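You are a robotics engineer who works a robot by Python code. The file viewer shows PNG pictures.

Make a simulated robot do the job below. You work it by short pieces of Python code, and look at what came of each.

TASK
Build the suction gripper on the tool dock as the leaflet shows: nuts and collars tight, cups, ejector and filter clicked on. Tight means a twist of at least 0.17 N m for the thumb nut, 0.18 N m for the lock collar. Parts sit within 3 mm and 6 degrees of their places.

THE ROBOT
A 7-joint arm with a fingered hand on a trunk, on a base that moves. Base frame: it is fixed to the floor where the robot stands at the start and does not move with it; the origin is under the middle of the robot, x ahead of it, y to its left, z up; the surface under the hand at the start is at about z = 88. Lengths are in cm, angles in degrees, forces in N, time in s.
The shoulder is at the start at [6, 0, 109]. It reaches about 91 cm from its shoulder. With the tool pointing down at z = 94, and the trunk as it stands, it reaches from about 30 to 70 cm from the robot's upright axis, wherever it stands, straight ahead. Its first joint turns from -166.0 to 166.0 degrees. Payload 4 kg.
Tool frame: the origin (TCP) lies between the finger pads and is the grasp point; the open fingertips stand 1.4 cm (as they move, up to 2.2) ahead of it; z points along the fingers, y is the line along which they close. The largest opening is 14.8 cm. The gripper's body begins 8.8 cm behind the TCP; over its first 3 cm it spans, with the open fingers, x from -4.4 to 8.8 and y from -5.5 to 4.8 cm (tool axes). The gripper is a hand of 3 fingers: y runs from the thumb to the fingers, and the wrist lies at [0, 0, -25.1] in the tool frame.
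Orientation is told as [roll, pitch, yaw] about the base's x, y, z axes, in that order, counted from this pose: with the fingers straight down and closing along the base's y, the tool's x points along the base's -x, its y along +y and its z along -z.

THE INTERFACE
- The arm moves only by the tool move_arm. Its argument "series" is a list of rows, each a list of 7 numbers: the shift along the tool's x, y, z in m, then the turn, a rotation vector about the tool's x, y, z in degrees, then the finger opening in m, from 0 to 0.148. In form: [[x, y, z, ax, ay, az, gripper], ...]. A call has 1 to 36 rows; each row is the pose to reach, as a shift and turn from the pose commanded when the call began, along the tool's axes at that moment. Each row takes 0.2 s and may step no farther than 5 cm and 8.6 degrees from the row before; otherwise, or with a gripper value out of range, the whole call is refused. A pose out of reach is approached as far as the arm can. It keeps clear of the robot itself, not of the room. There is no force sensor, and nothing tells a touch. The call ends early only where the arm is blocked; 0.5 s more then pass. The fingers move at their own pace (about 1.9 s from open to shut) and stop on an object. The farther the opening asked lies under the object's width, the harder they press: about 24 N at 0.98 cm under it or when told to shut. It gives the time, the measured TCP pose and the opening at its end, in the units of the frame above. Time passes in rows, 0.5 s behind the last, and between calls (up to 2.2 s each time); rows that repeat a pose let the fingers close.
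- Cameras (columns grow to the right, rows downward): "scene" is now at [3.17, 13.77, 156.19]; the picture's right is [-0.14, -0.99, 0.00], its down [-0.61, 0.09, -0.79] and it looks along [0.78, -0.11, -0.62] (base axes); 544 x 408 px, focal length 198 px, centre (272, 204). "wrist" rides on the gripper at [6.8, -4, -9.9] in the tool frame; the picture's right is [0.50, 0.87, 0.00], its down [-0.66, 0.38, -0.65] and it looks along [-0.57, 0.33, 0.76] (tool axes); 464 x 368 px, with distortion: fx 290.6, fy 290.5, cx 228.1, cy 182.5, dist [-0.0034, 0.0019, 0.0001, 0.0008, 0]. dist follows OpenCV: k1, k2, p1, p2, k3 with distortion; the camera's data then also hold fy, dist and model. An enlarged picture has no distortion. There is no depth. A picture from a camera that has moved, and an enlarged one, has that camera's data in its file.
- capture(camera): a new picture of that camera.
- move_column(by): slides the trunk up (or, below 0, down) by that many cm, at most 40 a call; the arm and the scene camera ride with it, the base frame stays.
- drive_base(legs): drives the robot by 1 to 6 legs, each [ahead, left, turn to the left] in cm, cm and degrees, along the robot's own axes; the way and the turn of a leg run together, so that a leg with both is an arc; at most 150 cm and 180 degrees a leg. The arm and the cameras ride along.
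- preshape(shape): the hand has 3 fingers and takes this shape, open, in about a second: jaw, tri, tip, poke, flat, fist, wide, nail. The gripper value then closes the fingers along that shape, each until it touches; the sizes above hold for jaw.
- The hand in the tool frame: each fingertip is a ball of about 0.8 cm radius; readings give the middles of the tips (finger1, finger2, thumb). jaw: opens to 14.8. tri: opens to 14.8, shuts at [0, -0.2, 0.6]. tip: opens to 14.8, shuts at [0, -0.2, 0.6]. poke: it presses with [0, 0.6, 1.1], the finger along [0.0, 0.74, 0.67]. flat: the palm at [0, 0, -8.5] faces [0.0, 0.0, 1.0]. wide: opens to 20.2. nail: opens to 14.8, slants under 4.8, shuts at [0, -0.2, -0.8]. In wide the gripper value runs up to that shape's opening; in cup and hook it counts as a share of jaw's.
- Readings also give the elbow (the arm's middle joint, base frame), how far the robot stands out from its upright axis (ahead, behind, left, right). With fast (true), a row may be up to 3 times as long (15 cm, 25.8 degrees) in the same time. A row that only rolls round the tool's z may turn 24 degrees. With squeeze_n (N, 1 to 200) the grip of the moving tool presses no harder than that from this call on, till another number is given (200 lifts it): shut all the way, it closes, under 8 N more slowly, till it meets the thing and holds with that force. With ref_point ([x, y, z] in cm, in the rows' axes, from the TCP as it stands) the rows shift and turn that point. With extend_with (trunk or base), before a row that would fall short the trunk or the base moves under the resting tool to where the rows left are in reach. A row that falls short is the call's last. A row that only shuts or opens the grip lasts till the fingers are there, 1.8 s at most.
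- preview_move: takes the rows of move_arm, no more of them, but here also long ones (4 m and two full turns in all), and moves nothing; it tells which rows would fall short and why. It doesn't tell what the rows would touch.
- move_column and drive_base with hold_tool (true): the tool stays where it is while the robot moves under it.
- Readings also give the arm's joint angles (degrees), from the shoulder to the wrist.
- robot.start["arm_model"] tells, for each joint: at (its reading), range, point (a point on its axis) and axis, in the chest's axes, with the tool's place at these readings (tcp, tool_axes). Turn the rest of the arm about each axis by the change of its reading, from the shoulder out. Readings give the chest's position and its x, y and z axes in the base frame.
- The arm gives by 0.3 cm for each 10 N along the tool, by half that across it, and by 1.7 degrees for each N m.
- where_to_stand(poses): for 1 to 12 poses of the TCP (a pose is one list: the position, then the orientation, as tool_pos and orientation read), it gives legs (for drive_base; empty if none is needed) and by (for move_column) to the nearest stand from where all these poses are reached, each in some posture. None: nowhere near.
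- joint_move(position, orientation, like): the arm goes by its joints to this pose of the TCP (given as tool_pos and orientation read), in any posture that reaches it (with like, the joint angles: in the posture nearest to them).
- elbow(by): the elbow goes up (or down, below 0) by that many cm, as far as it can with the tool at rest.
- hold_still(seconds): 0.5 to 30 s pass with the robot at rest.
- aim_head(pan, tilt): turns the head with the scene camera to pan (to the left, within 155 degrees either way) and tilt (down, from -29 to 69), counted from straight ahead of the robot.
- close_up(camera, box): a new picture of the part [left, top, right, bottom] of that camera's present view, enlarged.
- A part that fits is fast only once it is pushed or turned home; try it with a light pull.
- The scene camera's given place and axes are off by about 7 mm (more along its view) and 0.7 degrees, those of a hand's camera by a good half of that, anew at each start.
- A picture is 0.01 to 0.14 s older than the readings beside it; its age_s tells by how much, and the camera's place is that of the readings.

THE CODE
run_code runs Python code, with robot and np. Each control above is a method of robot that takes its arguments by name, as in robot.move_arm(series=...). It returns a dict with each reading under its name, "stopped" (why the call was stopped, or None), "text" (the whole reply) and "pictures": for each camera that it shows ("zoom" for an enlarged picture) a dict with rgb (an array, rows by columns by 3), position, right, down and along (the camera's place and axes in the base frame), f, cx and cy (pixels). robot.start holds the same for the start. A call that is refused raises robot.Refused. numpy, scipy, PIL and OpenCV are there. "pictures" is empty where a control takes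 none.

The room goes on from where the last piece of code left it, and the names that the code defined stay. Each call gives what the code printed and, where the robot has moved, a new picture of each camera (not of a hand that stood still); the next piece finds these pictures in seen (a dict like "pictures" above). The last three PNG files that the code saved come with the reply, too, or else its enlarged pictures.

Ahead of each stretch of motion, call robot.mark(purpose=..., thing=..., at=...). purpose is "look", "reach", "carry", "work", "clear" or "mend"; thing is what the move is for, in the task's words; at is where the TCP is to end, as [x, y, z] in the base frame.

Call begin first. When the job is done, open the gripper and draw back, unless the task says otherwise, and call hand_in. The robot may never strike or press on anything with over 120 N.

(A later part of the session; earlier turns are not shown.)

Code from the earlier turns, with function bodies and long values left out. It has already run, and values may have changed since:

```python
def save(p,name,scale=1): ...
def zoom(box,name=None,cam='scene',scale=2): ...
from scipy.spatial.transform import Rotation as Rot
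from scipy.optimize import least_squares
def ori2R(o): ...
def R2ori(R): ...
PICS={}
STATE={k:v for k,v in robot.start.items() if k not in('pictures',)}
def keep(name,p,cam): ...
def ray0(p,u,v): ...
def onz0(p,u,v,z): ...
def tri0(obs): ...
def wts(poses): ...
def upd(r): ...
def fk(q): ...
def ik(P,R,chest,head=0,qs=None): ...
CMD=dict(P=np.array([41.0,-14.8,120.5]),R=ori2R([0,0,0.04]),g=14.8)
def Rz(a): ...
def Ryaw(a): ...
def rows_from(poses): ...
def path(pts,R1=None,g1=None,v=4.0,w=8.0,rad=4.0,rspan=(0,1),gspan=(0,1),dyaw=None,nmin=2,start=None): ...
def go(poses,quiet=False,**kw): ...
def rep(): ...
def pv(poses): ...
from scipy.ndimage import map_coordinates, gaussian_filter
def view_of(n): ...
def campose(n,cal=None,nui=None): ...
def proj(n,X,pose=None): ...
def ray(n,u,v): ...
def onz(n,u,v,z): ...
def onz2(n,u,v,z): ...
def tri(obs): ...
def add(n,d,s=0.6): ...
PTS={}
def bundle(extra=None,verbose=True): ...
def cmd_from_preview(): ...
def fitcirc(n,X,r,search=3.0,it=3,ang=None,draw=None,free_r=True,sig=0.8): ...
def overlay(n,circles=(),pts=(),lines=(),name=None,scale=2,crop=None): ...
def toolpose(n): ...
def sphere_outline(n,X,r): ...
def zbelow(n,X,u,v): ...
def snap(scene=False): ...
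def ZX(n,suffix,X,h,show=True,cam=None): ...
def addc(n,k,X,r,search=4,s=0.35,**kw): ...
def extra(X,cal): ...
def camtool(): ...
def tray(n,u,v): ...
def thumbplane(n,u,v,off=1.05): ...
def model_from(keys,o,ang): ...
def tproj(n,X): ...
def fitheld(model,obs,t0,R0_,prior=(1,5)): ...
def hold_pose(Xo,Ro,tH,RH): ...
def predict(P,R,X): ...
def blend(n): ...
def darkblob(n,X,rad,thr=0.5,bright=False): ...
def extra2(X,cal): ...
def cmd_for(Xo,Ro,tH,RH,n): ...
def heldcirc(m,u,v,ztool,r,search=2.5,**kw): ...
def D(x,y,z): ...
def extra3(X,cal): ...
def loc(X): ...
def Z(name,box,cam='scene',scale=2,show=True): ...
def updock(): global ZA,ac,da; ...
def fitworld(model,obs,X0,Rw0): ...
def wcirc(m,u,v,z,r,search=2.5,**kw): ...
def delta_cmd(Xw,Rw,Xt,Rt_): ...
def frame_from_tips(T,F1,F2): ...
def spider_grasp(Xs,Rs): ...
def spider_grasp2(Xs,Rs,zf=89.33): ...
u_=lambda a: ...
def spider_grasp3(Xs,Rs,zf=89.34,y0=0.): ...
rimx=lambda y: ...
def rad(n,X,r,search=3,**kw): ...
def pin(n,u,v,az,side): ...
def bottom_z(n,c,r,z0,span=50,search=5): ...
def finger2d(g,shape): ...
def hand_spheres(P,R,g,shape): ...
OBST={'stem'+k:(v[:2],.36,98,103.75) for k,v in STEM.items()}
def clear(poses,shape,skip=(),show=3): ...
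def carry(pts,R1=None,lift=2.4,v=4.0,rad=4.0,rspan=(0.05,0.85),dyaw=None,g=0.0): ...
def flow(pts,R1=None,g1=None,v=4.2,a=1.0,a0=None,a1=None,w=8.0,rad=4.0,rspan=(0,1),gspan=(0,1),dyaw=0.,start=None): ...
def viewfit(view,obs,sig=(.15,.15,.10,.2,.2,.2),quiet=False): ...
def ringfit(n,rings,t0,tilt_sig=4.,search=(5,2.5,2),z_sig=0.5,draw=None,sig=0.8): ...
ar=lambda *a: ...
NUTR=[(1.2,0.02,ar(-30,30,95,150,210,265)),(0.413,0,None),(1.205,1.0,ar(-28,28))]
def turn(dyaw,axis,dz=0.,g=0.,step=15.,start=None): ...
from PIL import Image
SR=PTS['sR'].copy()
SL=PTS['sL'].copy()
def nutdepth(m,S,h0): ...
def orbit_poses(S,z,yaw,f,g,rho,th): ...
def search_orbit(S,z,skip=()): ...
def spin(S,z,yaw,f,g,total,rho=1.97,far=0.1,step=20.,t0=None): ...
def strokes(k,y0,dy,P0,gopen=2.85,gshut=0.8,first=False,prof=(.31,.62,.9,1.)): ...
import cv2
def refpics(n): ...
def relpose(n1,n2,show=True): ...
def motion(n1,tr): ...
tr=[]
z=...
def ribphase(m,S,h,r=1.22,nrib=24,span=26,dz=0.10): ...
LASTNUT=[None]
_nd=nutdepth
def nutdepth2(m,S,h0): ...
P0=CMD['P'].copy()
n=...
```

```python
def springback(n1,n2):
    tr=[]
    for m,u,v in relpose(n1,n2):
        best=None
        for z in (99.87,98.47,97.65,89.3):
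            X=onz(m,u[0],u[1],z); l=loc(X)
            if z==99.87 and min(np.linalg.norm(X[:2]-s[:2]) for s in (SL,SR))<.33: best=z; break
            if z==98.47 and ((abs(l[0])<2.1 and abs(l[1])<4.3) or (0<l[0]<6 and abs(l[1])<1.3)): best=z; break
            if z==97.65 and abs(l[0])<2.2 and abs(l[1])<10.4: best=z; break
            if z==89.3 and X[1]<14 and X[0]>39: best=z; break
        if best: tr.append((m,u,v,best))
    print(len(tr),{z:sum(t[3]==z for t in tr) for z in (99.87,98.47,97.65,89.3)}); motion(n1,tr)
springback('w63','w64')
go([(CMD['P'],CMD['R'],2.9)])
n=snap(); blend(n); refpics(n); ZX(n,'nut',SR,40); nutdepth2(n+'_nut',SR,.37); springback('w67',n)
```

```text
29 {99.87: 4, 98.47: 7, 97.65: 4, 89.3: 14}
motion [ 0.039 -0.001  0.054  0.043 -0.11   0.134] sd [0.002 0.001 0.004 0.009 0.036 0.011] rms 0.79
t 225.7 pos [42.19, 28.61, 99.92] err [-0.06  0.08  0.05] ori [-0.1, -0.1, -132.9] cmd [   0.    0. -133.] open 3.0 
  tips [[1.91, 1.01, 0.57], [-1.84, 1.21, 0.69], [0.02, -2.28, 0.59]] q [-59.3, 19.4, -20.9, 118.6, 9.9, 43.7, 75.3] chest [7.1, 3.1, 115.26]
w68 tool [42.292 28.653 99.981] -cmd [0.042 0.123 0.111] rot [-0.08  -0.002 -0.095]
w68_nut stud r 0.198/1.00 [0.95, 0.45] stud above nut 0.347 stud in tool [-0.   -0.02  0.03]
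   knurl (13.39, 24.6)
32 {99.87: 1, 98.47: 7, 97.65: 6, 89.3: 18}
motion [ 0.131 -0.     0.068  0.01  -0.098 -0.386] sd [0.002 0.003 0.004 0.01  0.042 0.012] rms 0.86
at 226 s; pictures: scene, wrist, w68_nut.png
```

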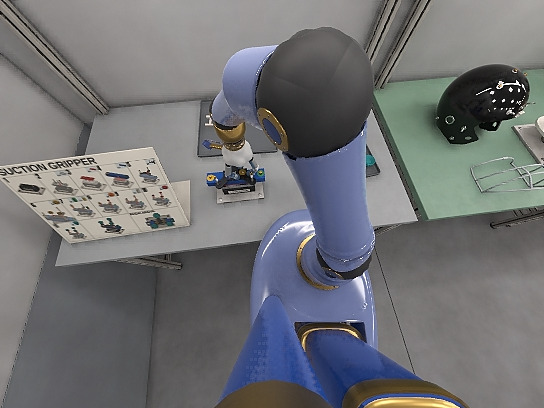

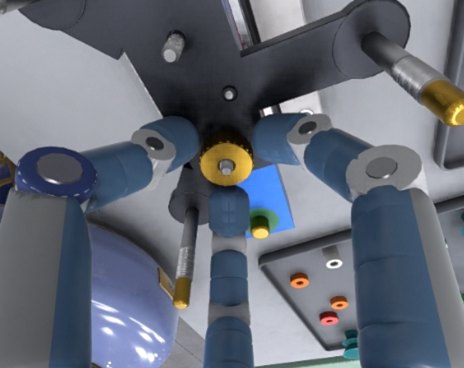

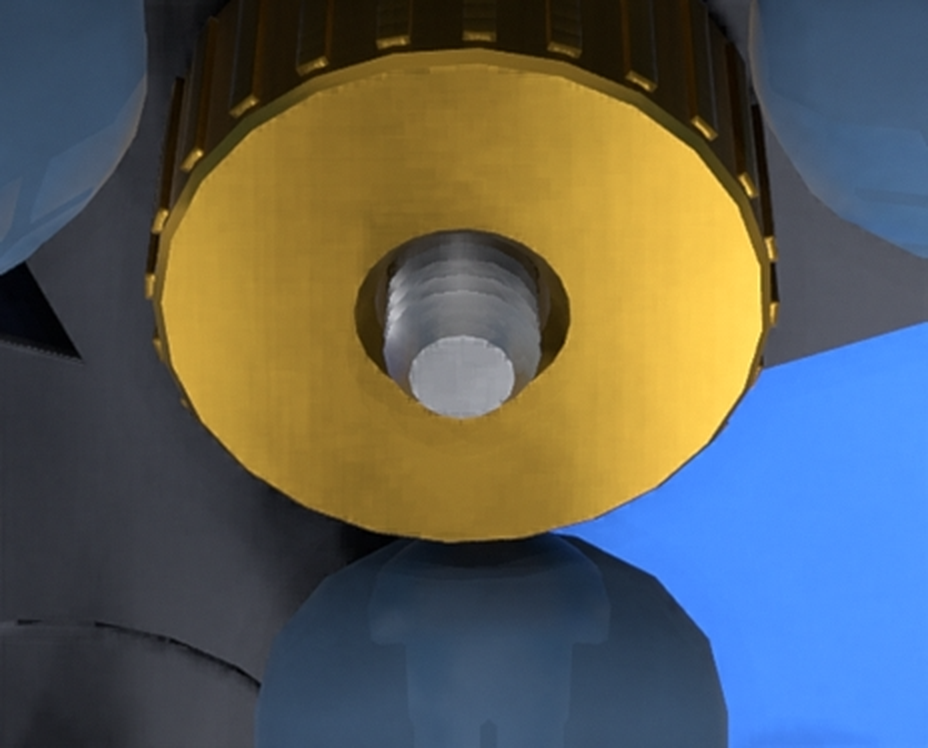

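```python
def fing():
    t=np.array(STATE['fingertips']); return 'r',np.hypot(t[:,0],t[:,1]).round(2),'az',(np.degrees(np.arctan2(t[:,1],t[:,0]))-[30,150,-90]).round(1)
go([(P0,Ryaw(y),2.9) for y in (-115,-97,-79,-65,-63)]+[(P0,Ryaw(-63),0.)],squeeze_n=20,quiet=True)
n=snap(); blend(n); ZX(n,'nut',SR,40,show=False); nutdepth2(n+'_nut',SR,.39); print(fing())
for y in (-87,-111,-135):
    go([(P0,Ryaw(y+16),0.),(P0,Ryaw(y+8),0.),(P0,Ryaw(y),0.)],quiet=True)
    n=snap(); blend(n); ZX(n,'nut',SR,40); nutdepth2(n+'_nut',SR,.39); refpics(n); print(y,STATE['orientation'],fing())
    if np.mean(fing()[1])<1.3: break
```

```text
w69 tool [42.152 28.581 99.927] -cmd [-0.098  0.051  0.057] rot [-0.074  0.075 -0.133]
w69_nut stud r 0.200/1.00 [0.69, 0.62] stud above nut 0.386 stud in tool [-0.04  0.08  0.  ]
   knurl (13.81, 33.2)
('r', array([1.57, 1.56, 1.58]), 'az', array([ 6.4, -0.3, -0.7]))
w70 tool [42.118 28.637 99.894] -cmd [-0.132  0.107  0.024] rot [-0.077  0.064  0.06 ]
w70_nut stud r 0.199/1.00 [0.48, 0.66] stud above nut 0.381 stud in tool [-0.04  0.07 -0.01]
   knurl (12.99, 44.8)
-87 [-0.1, -0.1, -87.0] ('r', array([1.53, 1.52, 1.58]), 'az', array([-13.3, -15.3,  -0.7]))
w71 tool [42.119 28.821 99.941] -cmd [-0.131  0.291  0.071] rot [ 0.009 -0.111  0.028]
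w71_nut stud r 0.200/1.00 [0.86, 0.3] stud above nut 0.367 stud in tool [-0.21  0.06  0.01]
   knurl (10.6, 28.9)
-111 [0.1, -0.1, -111.1] ('r', array([1.41, 1.63, 1.58]), 'az', array([-1.3, -6. , -0.7]))
w72 tool [42.27  28.683 99.86 ] -cmd [ 0.02   0.153 -0.01 ] rot [-0.116  0.117  0.481]
w72_nut stud r 0.199/1.00 [0.48, 0.59] stud above nut 0.399 stud in tool [-0.17  0.05 -0.03]
   knurl (8.84, 29.7)
-135 [-0.1, -0.1, -134.6] ('r', array([1.31, 1.67, 1.58]), 'az', array([-1.7, -6.7, -0.7]))
at 231 s; pictures: scene, wrist, w70_nut.png, w71_nut.png, w72_nut.png
```

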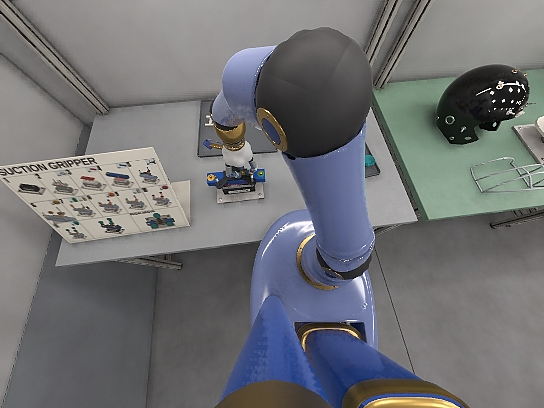

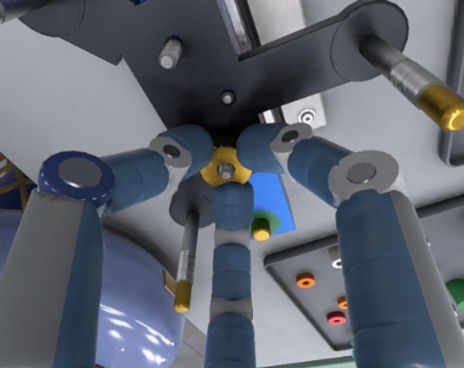

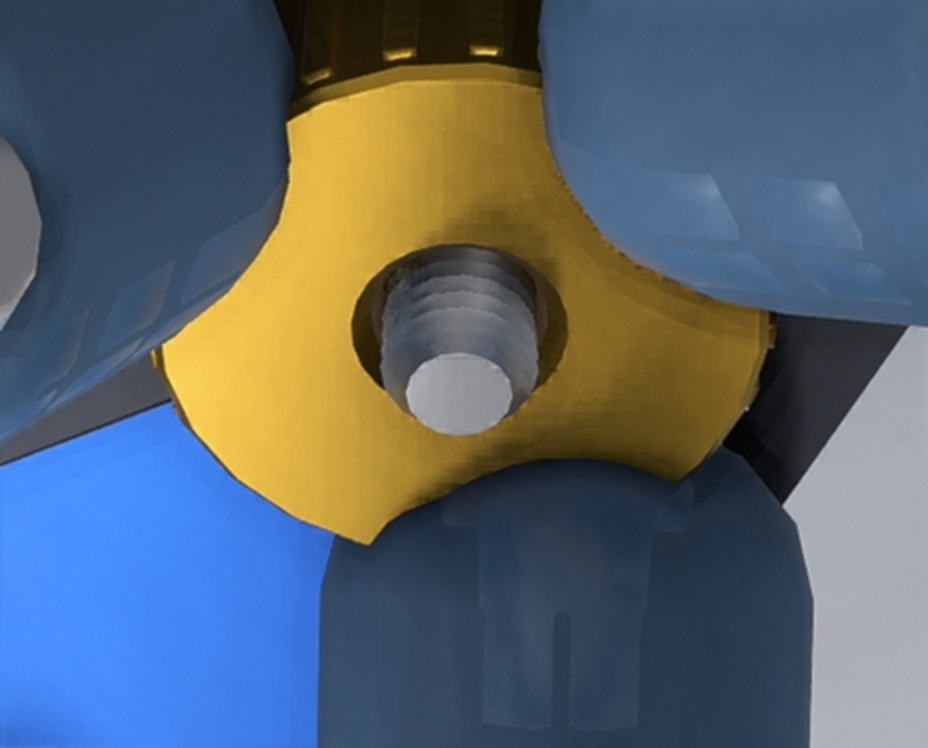

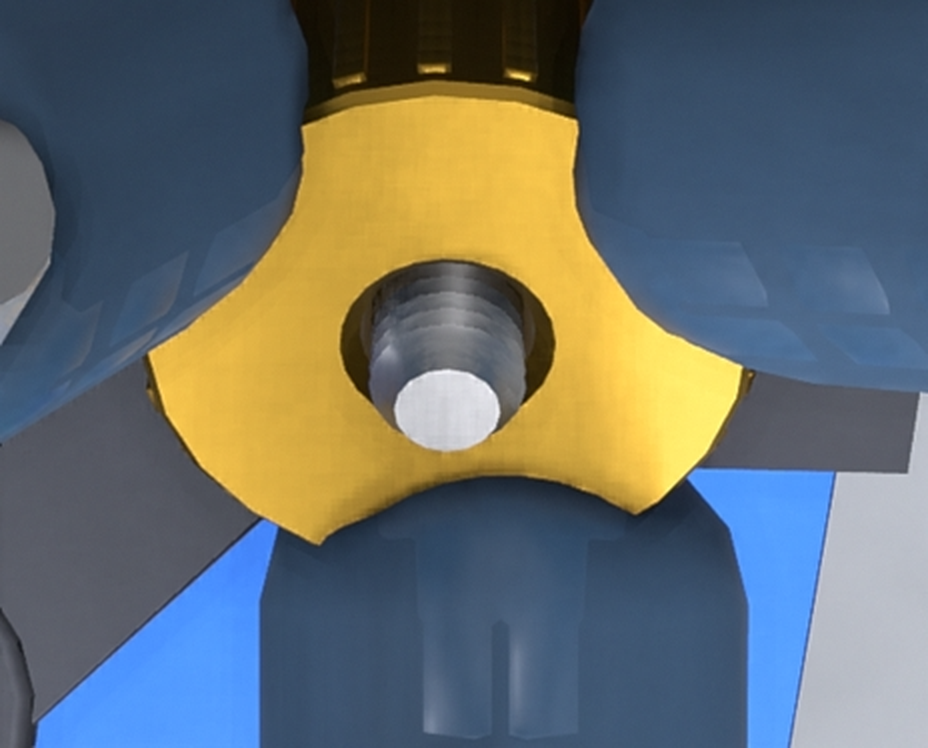

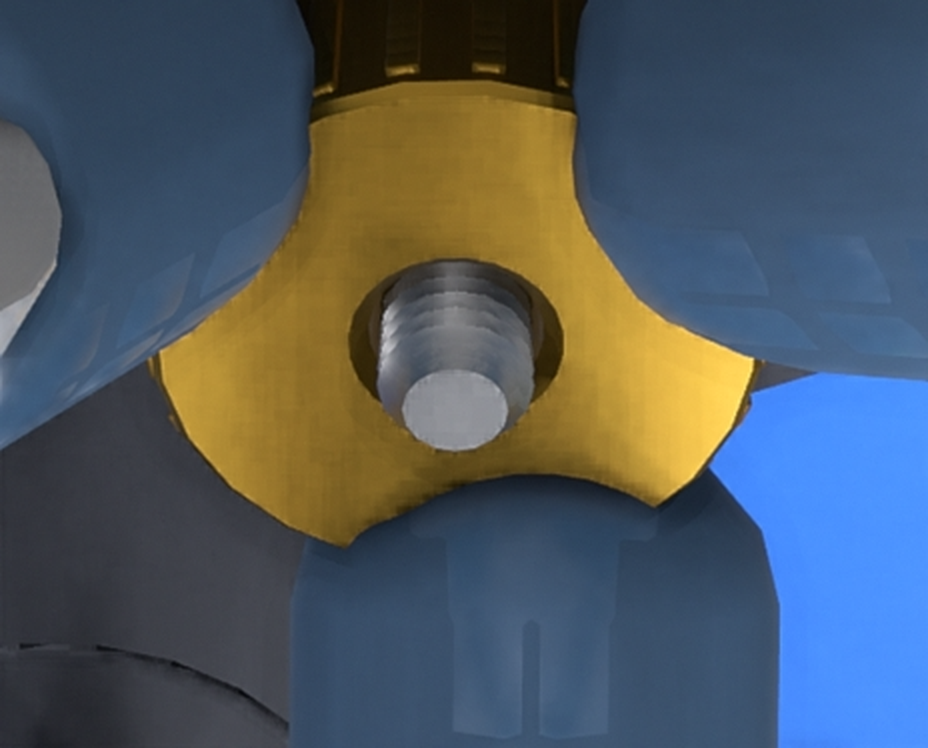

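```python
go([(CMD['P'],CMD['R'],2.9)])
n=snap(); blend(n); refpics(n); ZX(n,'nut',SR,40); nutdepth2(n+'_nut',SR,.39); springback('w72',n)
def height2(m):
    p=PICS[m]; nutdepth2(m,SR,.38); c=LASTNUT[0]; S_=np.r_[c[:2],SR[2]]
    out=[]
    for r,ang,z in [(0.413,None,0),(1.2,None,.045)]:
        C=campose(m)[0]; a0=np.degrees(np.arctan2(C[1]-c[1],C[0]-c[0]))
        an=a0+(np.arange(-100,101,4.) if r<1 else np.arange(0,360,3.))
        cc,rr,rms,sh=fitcirc(m,np.r_[c[:2],SR[2]-.38-z],r,4,ang=an,free_r=r>1); e=(C-c)[:2]; k=np.linalg.norm(e)/(C-c)[2]; e/=np.linalg.norm(e)
        out.append((round(.38+((cc-S_)[:2]@e)/k,4),round(rr,3),round(sh,2)))
    print('   ',m,out)
for m in ['w64_nut','w68_nut',n+'_nut']: height2(m)
Image.fromarray(np.hstack([cv2.resize(np.asarray(PICS[m]['rgb'],np.uint8)[100:220,160:305],None,fx=3,fy=3,interpolation=cv2.INTER_CUBIC) for m in ['w64_nut','w68_nut',n+'_nut']])).save('cmp.png')
```

```text
t 232.5 pos [42.18, 28.52, 99.93] err [-0.07 -0.01  0.06] ori [0.0, -0.1, -134.9] cmd [   0.    0. -135.] open 2.78 
  tips [[1.83, 1.06, 0.6], [-1.9, 1.24, 0.61], [-0.04, -2.27, 0.56]] q [-59.4, 19.5, -21.1, 118.7, 10.1, 43.5, 76.9] chest [7.1, 3.1, 115.31]
w73 tool [42.251 28.618 99.964] -cmd [0.001 0.088 0.094] rot [-0.111 -0.014  0.089]
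w73_nut stud r 0.198/1.00 [0.9, 0.36] stud above nut 0.365 stud in tool [-0.09 -0.01  0.03]
   knurl (9.42, 24.2)
41 {99.87: 5, 98.47: 8, 97.65: 8, 89.3: 20}
motion [-0.009 -0.078  0.084  0.015 -0.174 -0.324] sd [0.002 0.002 0.005 0.009 0.03  0.009] rms 1.07
w64_nut stud r 0.197/1.00 [0.67, 0.7] stud above nut 0.372 stud in tool [ 0.06 -0.02  0.02]
   knurl (14.85, 27.1)
    w64_nut [(np.float64(0.376), np.float64(0.413), 1.0), (np.float64(0.3726), np.float64(1.185), 0.59)]
w68_nut stud r 0.198/1.00 [0.57, 0.71] stud above nut 0.372 stud in tool [-0.   -0.02  0.03]
   knurl (13.41, 27.4)
    w68_nut [(np.float64(0.3814), np.float64(0.413), 1.0), (np.float64(0.3765), np.float64(1.19), 0.59)]
w73_nut stud r 0.198/1.00 [0.52, 0.68] stud above nut 0.391 stud in tool [-0.09 -0.01  0.03]
   knurl (9.46, 32.3)
    w73_nut [(np.float64(0.4011), np.float64(0.413), 0.96), (np.float64(0.395), np.float64(1.191), 0.67)]
at 233 s; pictures: scene, wrist, w73_nut.png, cmp.png
```

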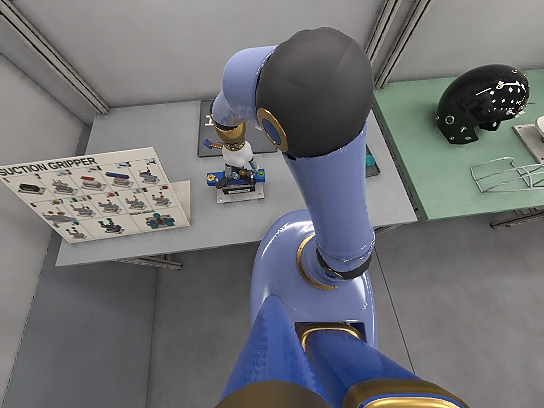

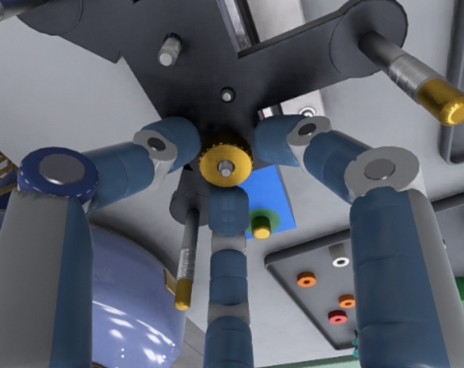

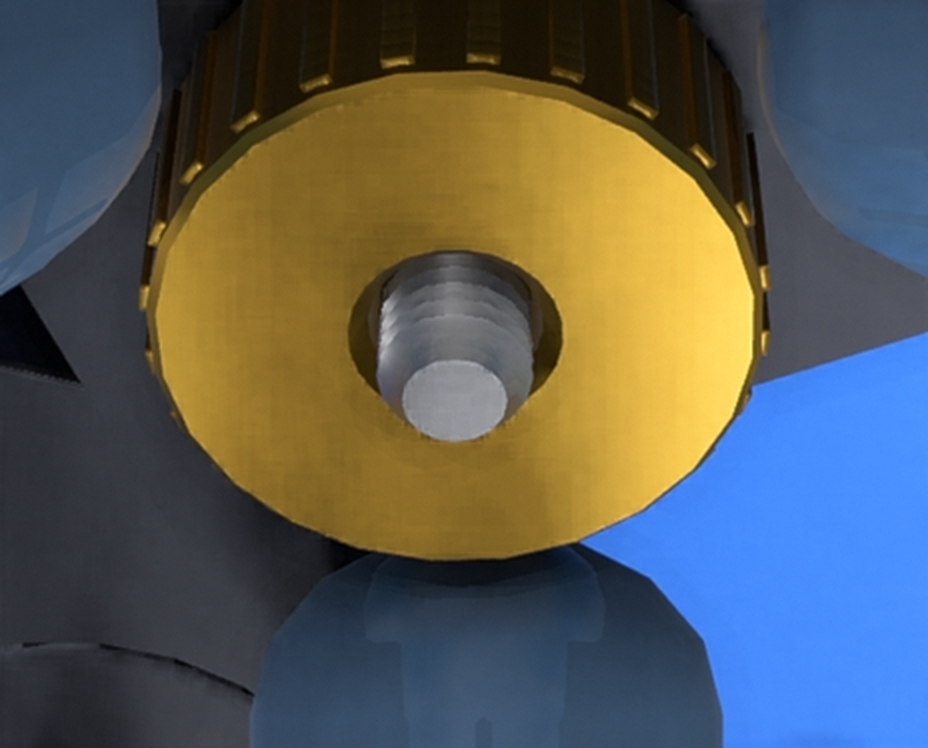

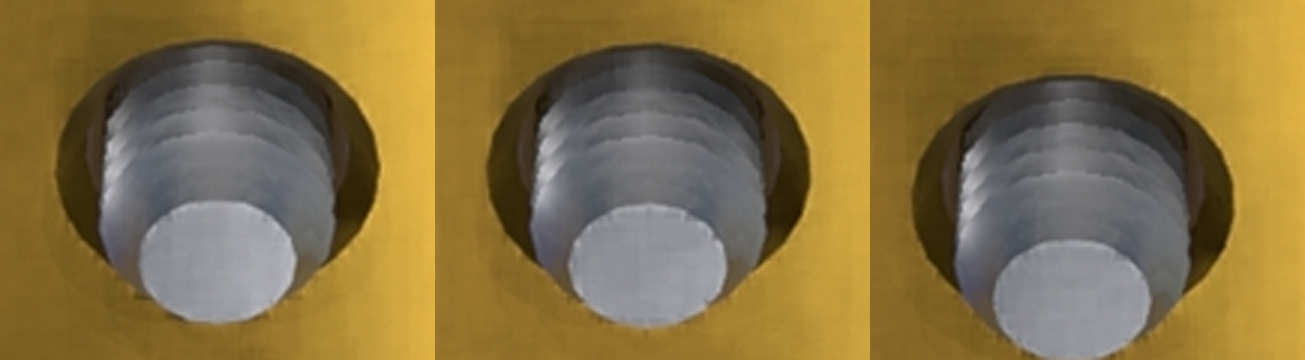

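```python
import io,contextlib
def height(m,S,h0):
    with contextlib.redirect_stdout(io.StringIO()): hh=nutdepth2(m,S,h0)
    c=LASTNUT[0]; S_=np.r_[c[:2],S[2]]; C=campose(m)[0]; a0=np.degrees(np.arctan2(C[1]-c[1],C[0]-c[0])); out=[]
    for r,z in [(0.413,0),(1.2,.045)]:
        h=hh
        for it in range(2):
            an=a0+(np.arange(-100,101,4.) if r<1 else np.arange(0,360,3.))
            cc,rr,rms,sh=fitcirc(m,np.r_[c[:2],S[2]-h-z],r,6,ang=an,free_r=r>1); e=(C-c)[:2]; k=np.linalg.norm(e)/(C[2]-S[2]+h); e/=np.linalg.norm(e); h=h+((cc-S_)[:2]@e)/k
        out.append(h)
    LASTNUT[0]=np.r_[c[:2],S[2]-np.mean(out)]; P,R=toolpose(m)
    print(m,'stud above nut',np.round(out,3),'knurl',ribphase(m,S,0),'stud in tool',((S_-P)@R).round(2)); return float(np.mean(out))
HH=[height(m,SR,.38) for m in ['w64_nut','w68_nut','w73_nut']]
def firm(y0,y1,P0,S,h0,sq=20):
    yc=R2ori(CMD['R'])[2]; k=int(np.ceil((y0-yc)/20)); m=int(np.ceil((y0-y1)/12))
    go([(P0,Ryaw(yc+(y0-yc)*j/k),2.9) for j in range(1,k+1)]+[(P0,Ryaw(y0),2.9),(P0,Ryaw(y0),0.)]+[(P0,Ryaw(y0+(y1-y0)*j/m),0.) for j in range(1,m+1)],squeeze_n=sq,quiet=True)
    n1=snap(); blend(n1); refpics(n1); ZX(n1,'nut',S,40); print(STATE['orientation'],fing(),[t[2] for t in STATE['fingertips']])
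    go([(P0,Ryaw(y1),2.9)],quiet=True)
    n2=snap(); blend(n2); refpics(n2); ZX(n2,'nut',S,40); springback(n1,n2); return height(n2+'_nut',S,h0)
HH.append(firm(-63,-135,P0,SR,.40)); print(np.round(HH,3))
```

```text
w64_nut stud above nut [0.376 0.372] knurl (14.85, 25.6) stud in tool [ 0.06 -0.02  0.02]
w68_nut stud above nut [0.381 0.376] knurl (13.42, 24.7) stud in tool [-0.   -0.02  0.03]
w73_nut stud above nut [0.402 0.395] knurl (9.47, 29.8) stud in tool [-0.09 -0.01  0.03]
w74 tool [42.251 28.611 99.882] -cmd [0.001 0.081 0.012] rot [-0.031 -0.338  0.118]
[0.3, 0.2, -134.9] ('r', array([1.37, 1.5 , 1.34]), 'az', array([-30.8, -35.7,   1.7])) [0.49, 0.52, 0.48]
w75 tool [42.039 28.555 99.976] -cmd [-0.211  0.025  0.106] rot [ 0.116 -0.238  0.16 ]
21 {99.87: 3, 98.47: 10, 97.65: 1, 89.3: 7}
motion [-0.012 -0.122  0.057  0.19  -0.089 -0.051] sd [0.004 0.002 0.01  0.018 0.07  0.02 ] rms 1.0
w75_nut stud above nut [0.398 0.394] knurl (10.02, 25.5) stud in tool [ 0.01  0.01 -0.  ]
[0.374 0.379 0.399 0.396]
at 239 s; pictures: scene, wrist, w74_nut.png, w75_nut.png
```

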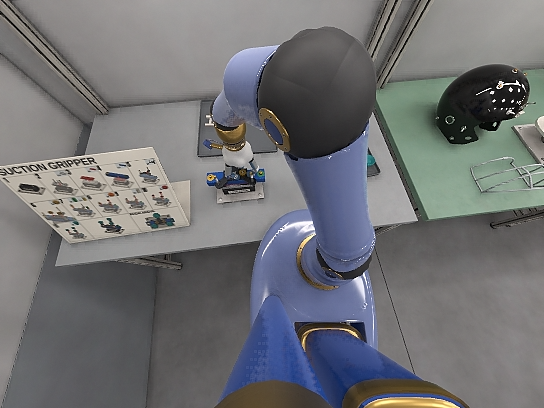

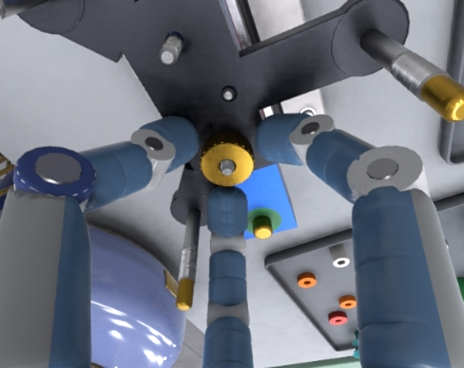

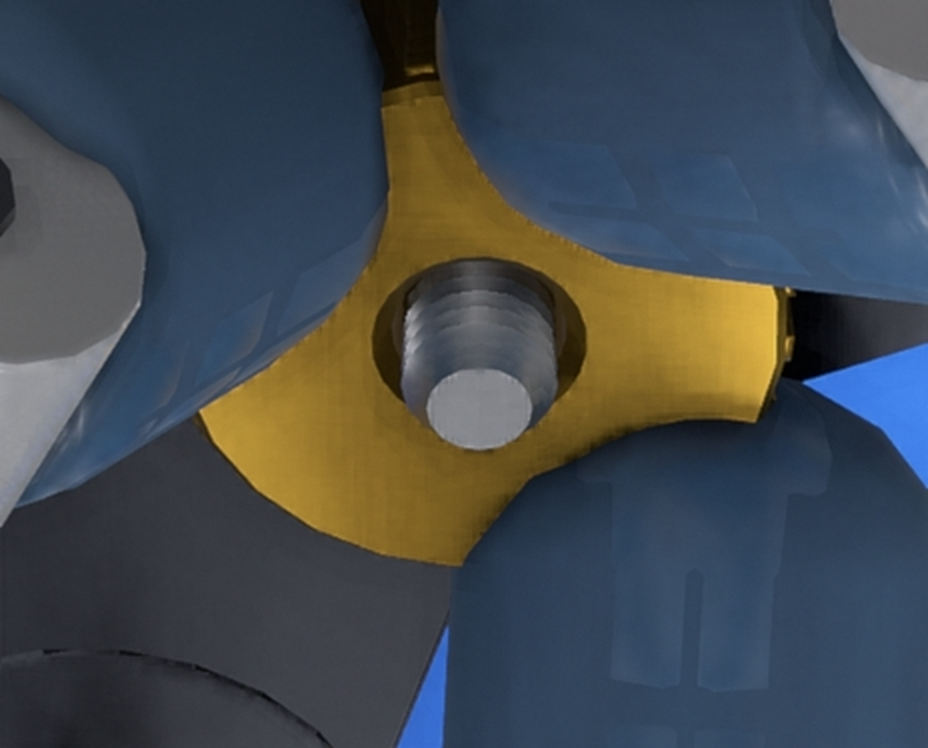

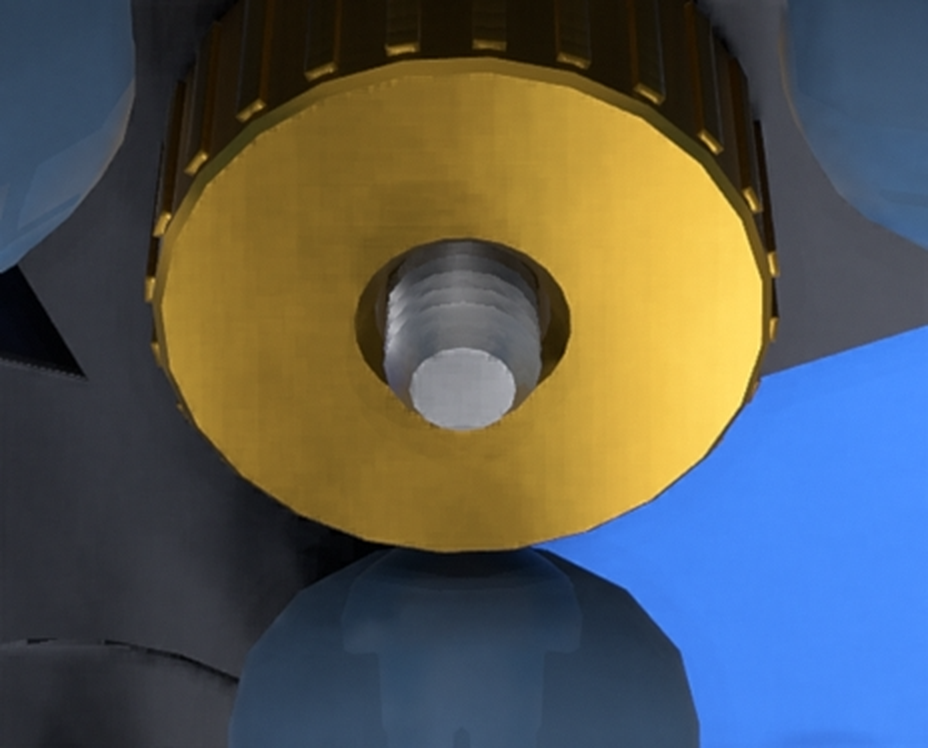

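```python
for m in ['w40_tray','s5_tray2','w46_all','w0_tray2','w3_tray2','w4_tray2','w12_tray','w17_tray','w23_tray','w38_tray','w50','w54']:
    if m in PICS:
        H_,W_=PICS[m]['rgb'].shape[:2]
        print(m,[ (2*proj(m,X)).round(0).tolist() for X in ([64.06,7.89,92],[70.81,-3.07,92],[51,-21,92])],(W_*2,H_*2),campose(m)[0].round(0))
save(PICS['s5_tray2'],'a.png',2); save(PICS['w40_tray'],'b.png',2); save(PICS['w4_tray2'],'c.png',2)
```

```text
w40_tray [[661.0, 281.0], [526.0, 632.0], [-573.0, 454.0]] (928, 748) [ 56.  19. 112.]
s5_tray2 [[17.0, 314.0], [256.0, 185.0], [776.0, 591.0]] (1088, 816) [ 15.  27. 159.]
w46_all [[396.0, 722.0], [336.0, 812.0], [-91.0, 776.0]] (928, 748) [ 36.  33. 112.]
w0_tray2 [[601.0, 660.0], [358.0, 666.0], [148.0, 190.0]] (928, 748) [ 34. -19. 124.]
w3_tray2 [[596.0, 649.0], [360.0, 655.0], [168.0, 171.0]] (928, 748) [ 34. -19. 130.]
w4_tray2 [[790.0, 210.0], [760.0, 474.0], [63.0, 509.0]] (928, 748) [ 50.  27. 120.]
w12_tray [[-1222.0, -416.0], [-2304.0, -477.0], [-53223.0, -30476.0]] (928, 748) [ 39.  26. 111.]
w17_tray [[-1084.0, -434.0], [-2036.0, -505.0], [-14943.0, -9616.0]] (928, 748) [ 39.  25. 113.]
w23_tray [[920.0, 345.0], [878.0, 565.0], [44.0, 563.0]] (928, 748) [ 42.  38. 113.]
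w38_tray [[963.0, 467.0], [911.0, 736.0], [-96.0, 749.0]] (928, 748) [ 42.  37. 112.]
w50 [[769.0, 599.0], [778.0, 683.0], [459.0, 749.0]] (928, 736) [ 41.  36. 108.]
w54 [[526.0, 625.0], [498.0, 698.0], [178.0, 707.0]] (928, 736) [ 37.  36. 110.]
at 239 s; pictures: a.png, b.png, c.png
```

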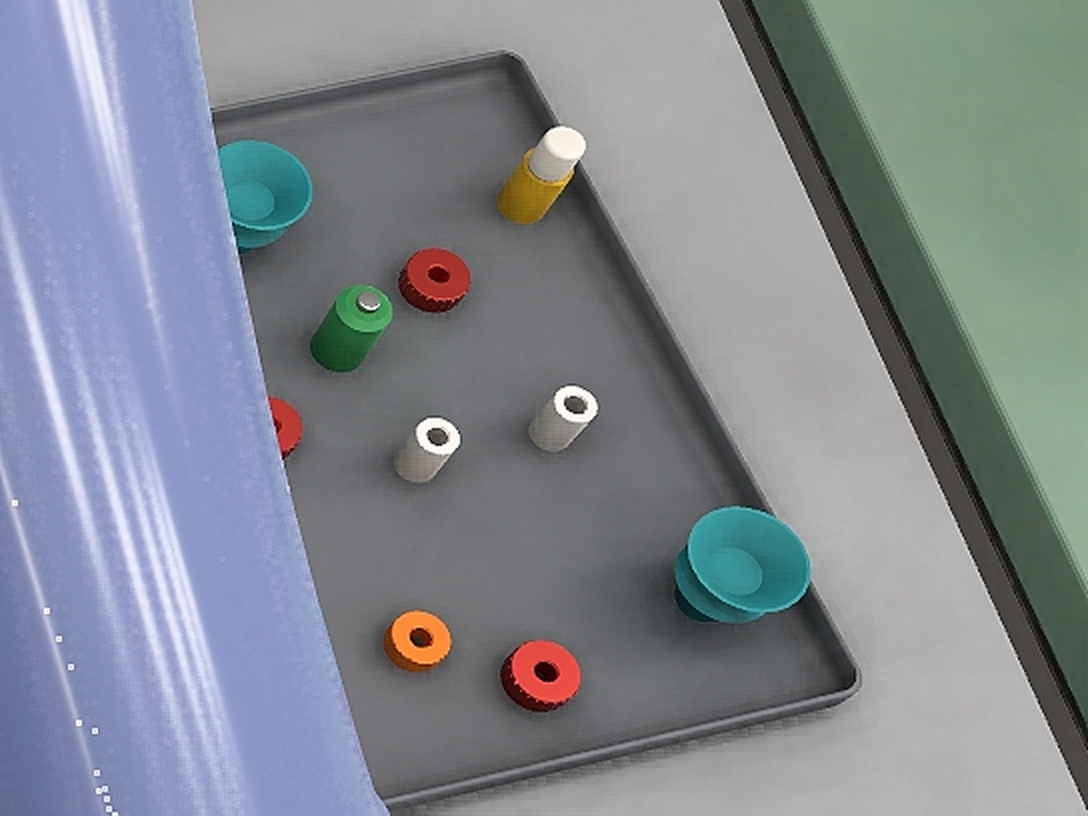

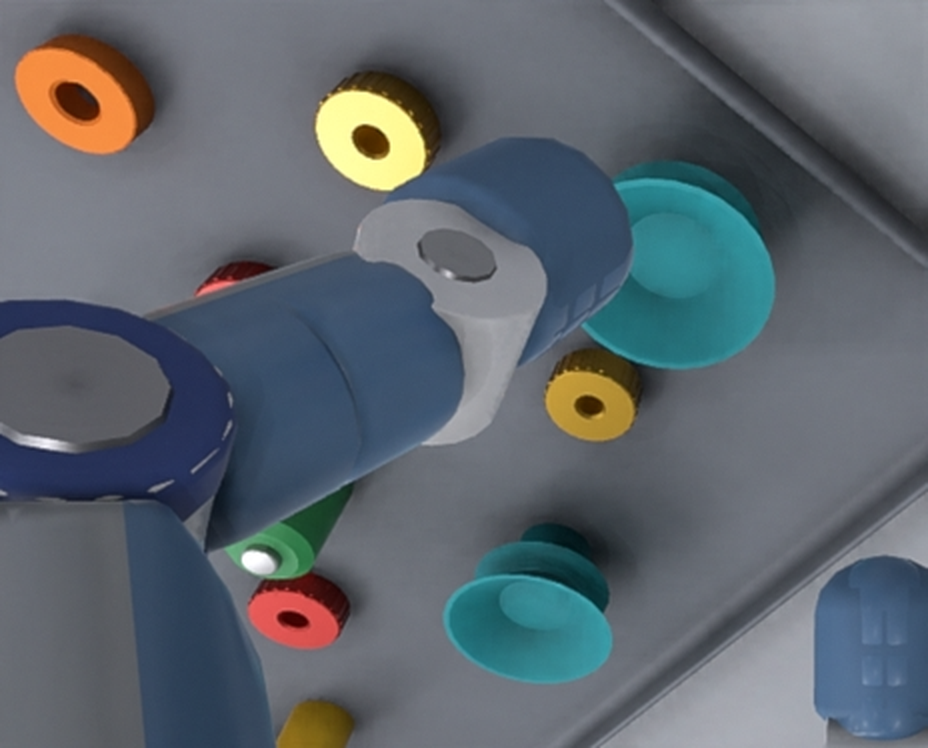

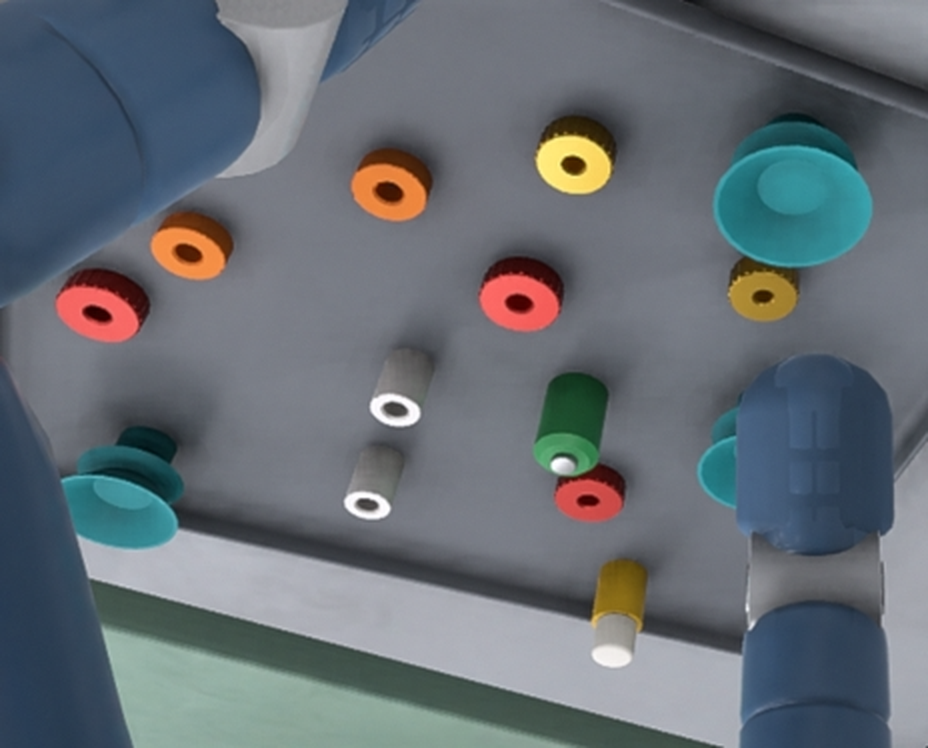

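```python
def cupfit(obs,z0=91.8):
    L=[]
    for m,u,v in obs:
        c,rr,rms,sh=fitcirc(m,onz2(m,u,v,z0),2.4,5); L.append((m,)+tuple(2*proj(m,c))); print('  ',m,c.round(2),round(rr,2),round(sh,2))
    X=tri(L); print(X); return X[0]
PTS['cup1']=cupfit([('w41_nut',749,305),('w4_tray2',793,204),('w40_tray',672,270)])
PTS['cup2']=cupfit([('w41_far',750,376),('w40_tray',528,627),('s5_tray2',256,185)])
PTS['cup3']=cupfit([('s5_tray2',749,559),('w4_tray2',118,511)])
TR={'cup1':2.4,'cup2':2.4,'cup3':2.4,'nut2':1.2,'or1':1.2,'or2':1.2,'or3':1.2,'wh1':.9,'wh2':.9,'wh3':.9,'colA':1.4,'colB':1.4,'colC':1.4,'green':1.1,'filt':1.0}
for k,r in TR.items(): OBST[k]=(PTS[k][:2],r,88.4,PTS[k][2])
OBST['nutR']=(SR[:2],1.22,98,99.5); OBST['studR']=(SR[:2],.3,98,99.9)
N2=PTS['nut2']
for sh,z in (('nail',88.43),('jaw',89.87)):
    print(sh,[(y,)+clear([([N2[0],N2[1],z],Ryaw(y),3.4)],sh,skip=('nut2',),show=1)[0] for y in range(-130,-9,10)])
```

```text
w41_nut [64.22  7.87 91.8 ] 2.4 1.0
   w4_tray2 [64.21  7.84 91.8 ] 2.4 0.97
   w40_tray [64.17  7.88 91.8 ] 2.4 0.75
(array([64.168,  7.887, 91.856]), [0.01, 0.01, 0.03])
   w41_far [71.04 -3.21 91.8 ] 2.41 0.96
   w40_tray [71.04 -3.15 91.8 ] 2.34 0.72
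   s5_tray2 [70.97 -3.19 91.8 ] 2.41 0.71
(array([71.08 , -3.236, 91.725]), [0.03, 0.01, 0.03])
   s5_tray2 [ 52.55 -20.39  91.8 ] 2.39 0.96
   w4_tray2 [ 52.59 -20.44  91.8 ] 2.37 0.75
(array([ 52.573, -20.413,  91.798]), [0.02, 0.02])
nail [(-130, 'cup1', (-1.06, 0)), (-120, 'cup1', (-0.13, 0)), (-110, 'cup2', (-0.27, 0)), (-100, 'cup2', (-1.11, 0)), (-90, 'cup2', (-1.48, 0)), (-80, 'cup2', (-1.56, 0)), (-70, 'cup2', (-1.13, 0)), (-60, 'cup1', (-0.77, 0)), (-50, 'cup1', (-1.58, 0)), (-40, 'cup1', (-2.03, 0)), (-30, 'cup1', (-2.14, 0)), (-20, 'cup1', (-1.73, 0)), (-10, 'cup1', (-1.06, 0))]
jaw [(-130, 'cup1', (-0.22, 0)), (-120, 'cup1', (0.29, 0)), (-110, 'cup2', (0.63, 0)), (-100, 'cup2', (0.23, 0)), (-90, 'cup2', (0.02, 0)), (-80, 'cup2', (-0.0, 0)), (-70, 'cup2', (0.15, 0)), (-60, 'cup1', (-0.07, 0)), (-50, 'cup1', (-0.49, 0)), (-40, 'cup1', (-0.71, 0)), (-30, 'cup1', (-0.74, 0)), (-20, 'cup1', (-0.58, 0)), (-10, 'cup1', (-0.22, 0))]
at 239 s; pictures: none, as the robot has not moved
```

```python
P0=CMD['P'].copy()
ps=flow([P0+[0,0,7.2],[N2[0]-1.5,N2[1]+1.5,100.0],[N2[0],N2[1]-.05,96.5],[N2[0],N2[1]-.05,92.3]],R1=Ryaw(-111),g1=3.3,rad=[2.0,4,2],rspan=(.15,.7),gspan=(.2,.6),a1=.7)
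print(len(ps),clear(ps,'jaw',skip=('nut2','nutR','studR')))
robot.mark(purpose='reach',thing='second thumb nut',at=[float(N2[0]),float(N2[1]),89.85])
go(ps)
n=snap(scene=True); blend(n); Z(n+'_mid',[130,70,330,228.6],'wrist')
c2,r2=rad(n+'_mid',N2,1.19,6); P,R=toolpose(n); print('nut in tool',(c2-P)@R,'world offset',c2-P)
```

```text
19 [('stemB', (0.5, 0)), ('stemA', (0.96, 0)), ('cup1', (1.36, 18))]
t 243.3 pos [66.79, 2.28, 92.33] err [-0.13 -0.06  0.03] ori [-0.2, 0.1, -110.8] cmd [   0.    0. -111.] open 3.33 
  tips [[2.11, 1.21, 0.61], [-2.06, 1.17, 0.58], [-0.02, -2.43, 0.6]] q [-12.2, 48.4, -20.1, 84.4, 19.6, 50.9, 6.7] chest [7.12, 3.09, 115.32]
w76 tool [66.879  2.266 92.43 ] -cmd [-0.036 -0.075  0.13 ] rot [0.136 0.05  0.16 ]
w76_mid [66.92  2.39 89.5 ] -> [67.01  2.34 89.5 ] r 1.161 rms 0.26 used 0.83
nut in tool [0.073 0.123 2.844] world offset [ 0.138  0.029 -2.844]
at 243 s; pictures: scene, wrist, w76_mid.png
```

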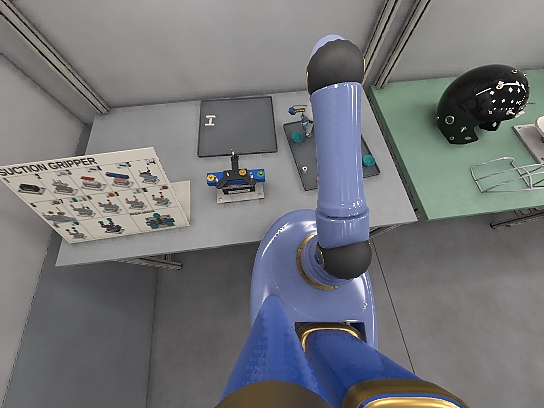

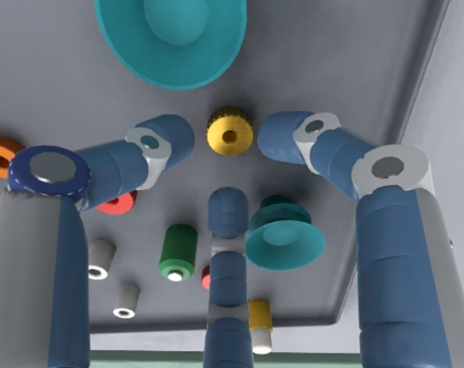

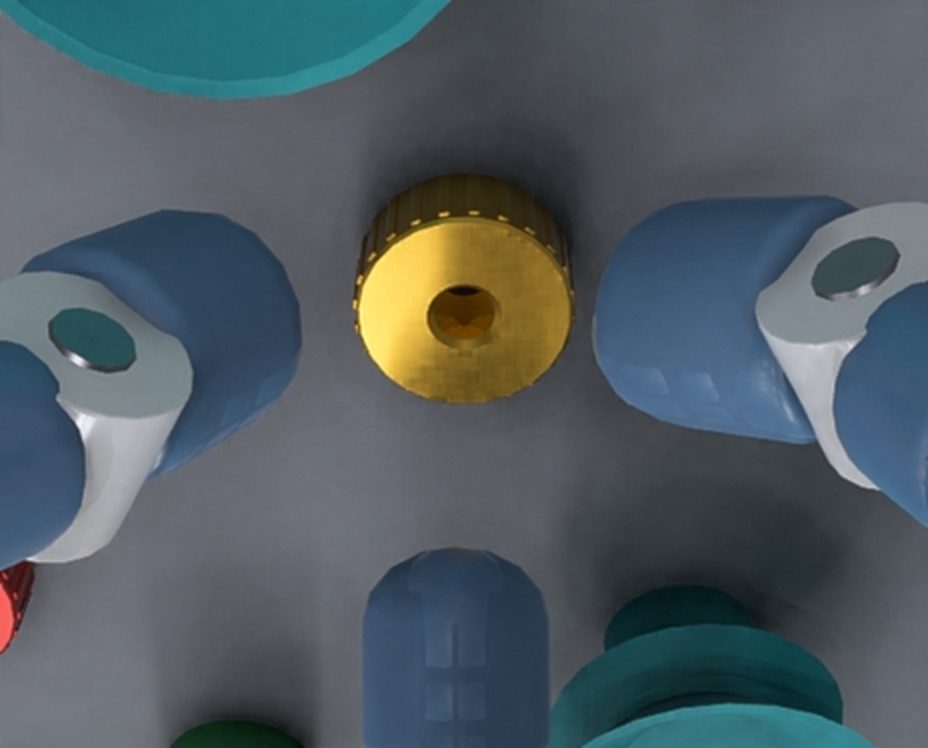

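```python
Pg=CMD['P']+[0.13,0.03,0]; Pg[2]=89.74
go(flow([Pg],v=1.2,a=.6,a1=.3)+[(Pg,CMD['R'],0.)],squeeze_n=6)
n=snap(); blend(n); Z(n+'_mid',[130,70,330,228.6],'wrist'); P,R=toolpose(n)
c2,r2=rad(n+'_mid',N2,1.19,6); print('nut in tool',(c2-P)@R); ringfit(n+'_mid',NUTR,(c2-P)@R)
```

```text
t 245.9 pos [66.95, 2.44, 89.85] err [-0.1   0.07  0.11] ori [-0.1, 0.2, -110.8] cmd [   0.    0. -111.] open 2.22 
  tips [[1.4, 0.85, 0.42], [-1.49, 0.81, 0.53], [0.04, -1.76, 0.48]] q [-11.6, 51.1, -19.2, 83.9, 20.3, 48.5, 6.3] chest [7.08, 3.09, 115.32]
w77 tool [66.976  2.441 89.867] -cmd [-0.07   0.07   0.127] rot [0.227 0.099 0.125]
w77_mid [66.92  2.39 89.5 ] -> [66.94  2.42 89.5 ] r 1.161 rms 0.34 used 0.58
nut in tool [-0.012 -0.067  0.304]
w77_mid held [-0.008 -0.069  0.306  0.841  1.126] sd [0.014 0.008 0.022 0.418 0.387] inl [0.36, 0.88, 1.0]
at 246 s; pictures: scene, wrist, w77_mid.png
```

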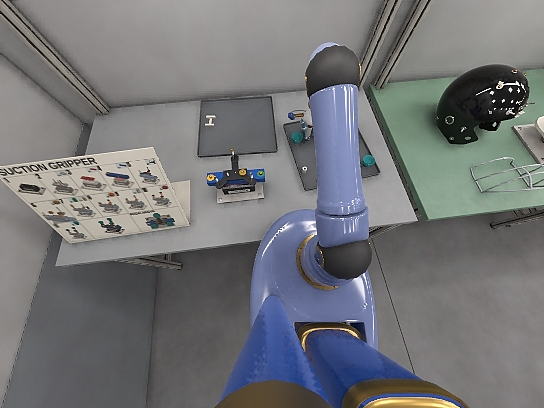

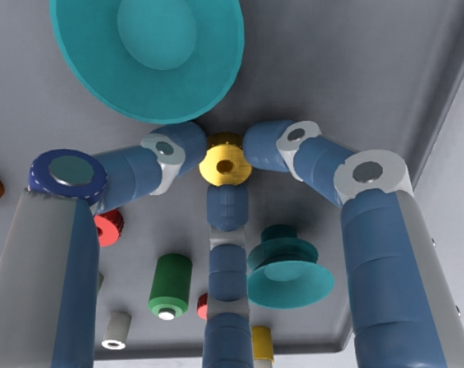

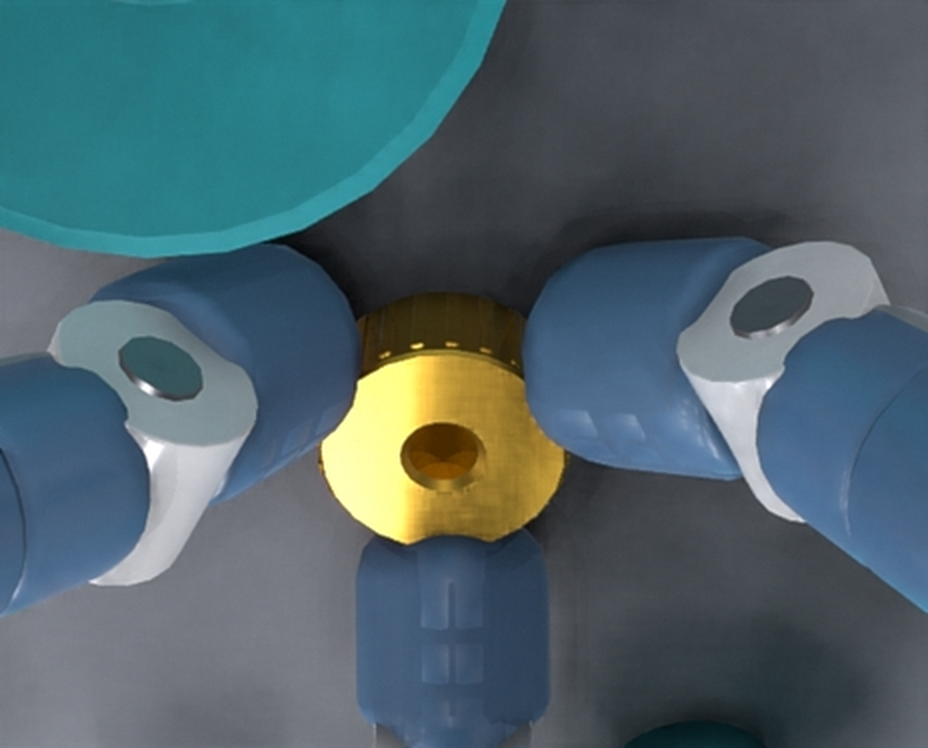

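```python
robot.mark(purpose='carry',thing='second thumb nut',at=[float(SL[0]),float(SL[1]),100.2])
P0=CMD['P'].copy()
go([(P0+[0,0,h],CMD['R'],0.) for h in (.25,.8,1.5,2.0)])
n=snap(); blend(n); Z(n+'_mid',[130,70,330,228.6],'wrist'); ringfit(n+'_mid',NUTR,[0,-.07,.35])
ringfit('w77_mid',NUTR,[0,-.07,.35])
```

```text
t 247.1 pos [66.86, 2.38, 91.68] err [-0.19  0.01 -0.06] ori [-0.1, 0.2, -110.8] cmd [   0.    0. -111.] open 2.21 
  tips [[1.45, 0.72, 0.49], [-1.45, 0.85, 0.58], [0.04, -1.76, 0.48]] q [-12.0, 49.0, -19.7, 84.0, 19.6, 50.3, 6.8] chest [7.11, 3.09, 115.32]
w78 tool [66.997  2.439 91.867] -cmd [-0.049  0.068  0.127] rot [ 0.254 -0.063  0.294]
w78_mid held [ 0.005 -0.064  0.305  0.723  1.441] sd [0.013 0.007 0.02  0.495 0.425] inl [0.23, 0.98, 1.0]
w77_mid held [-0.004 -0.071  0.3    0.821  0.982] sd [0.013 0.007 0.021 0.424 0.389] inl [0.41, 0.9, 1.0]
at 247 s; pictures: scene, wrist, w78_mid.png
```

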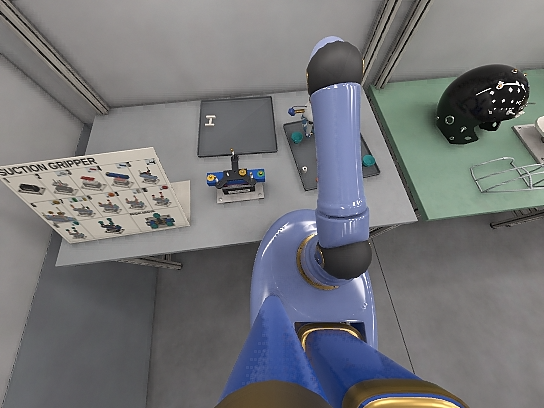

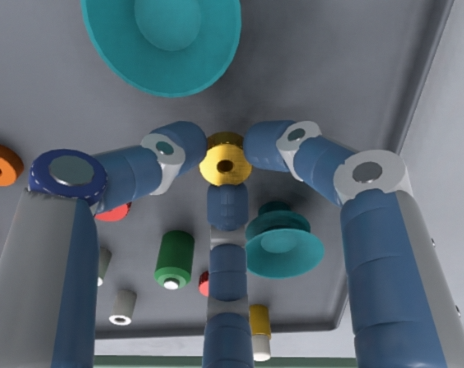

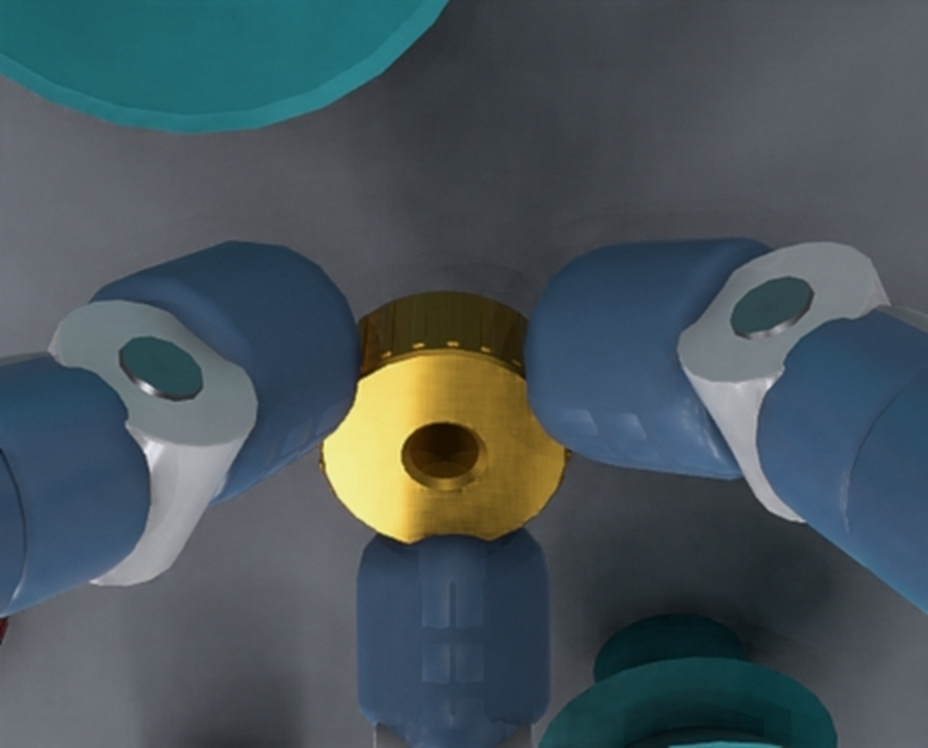

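```python
keep('s78',robot.capture(camera='scene')['pictures']['scene'],'scene'); ZX('s78','dock',D(1,0,100),32)
```

```text
at 247 s; pictures: s78_dock.png
```

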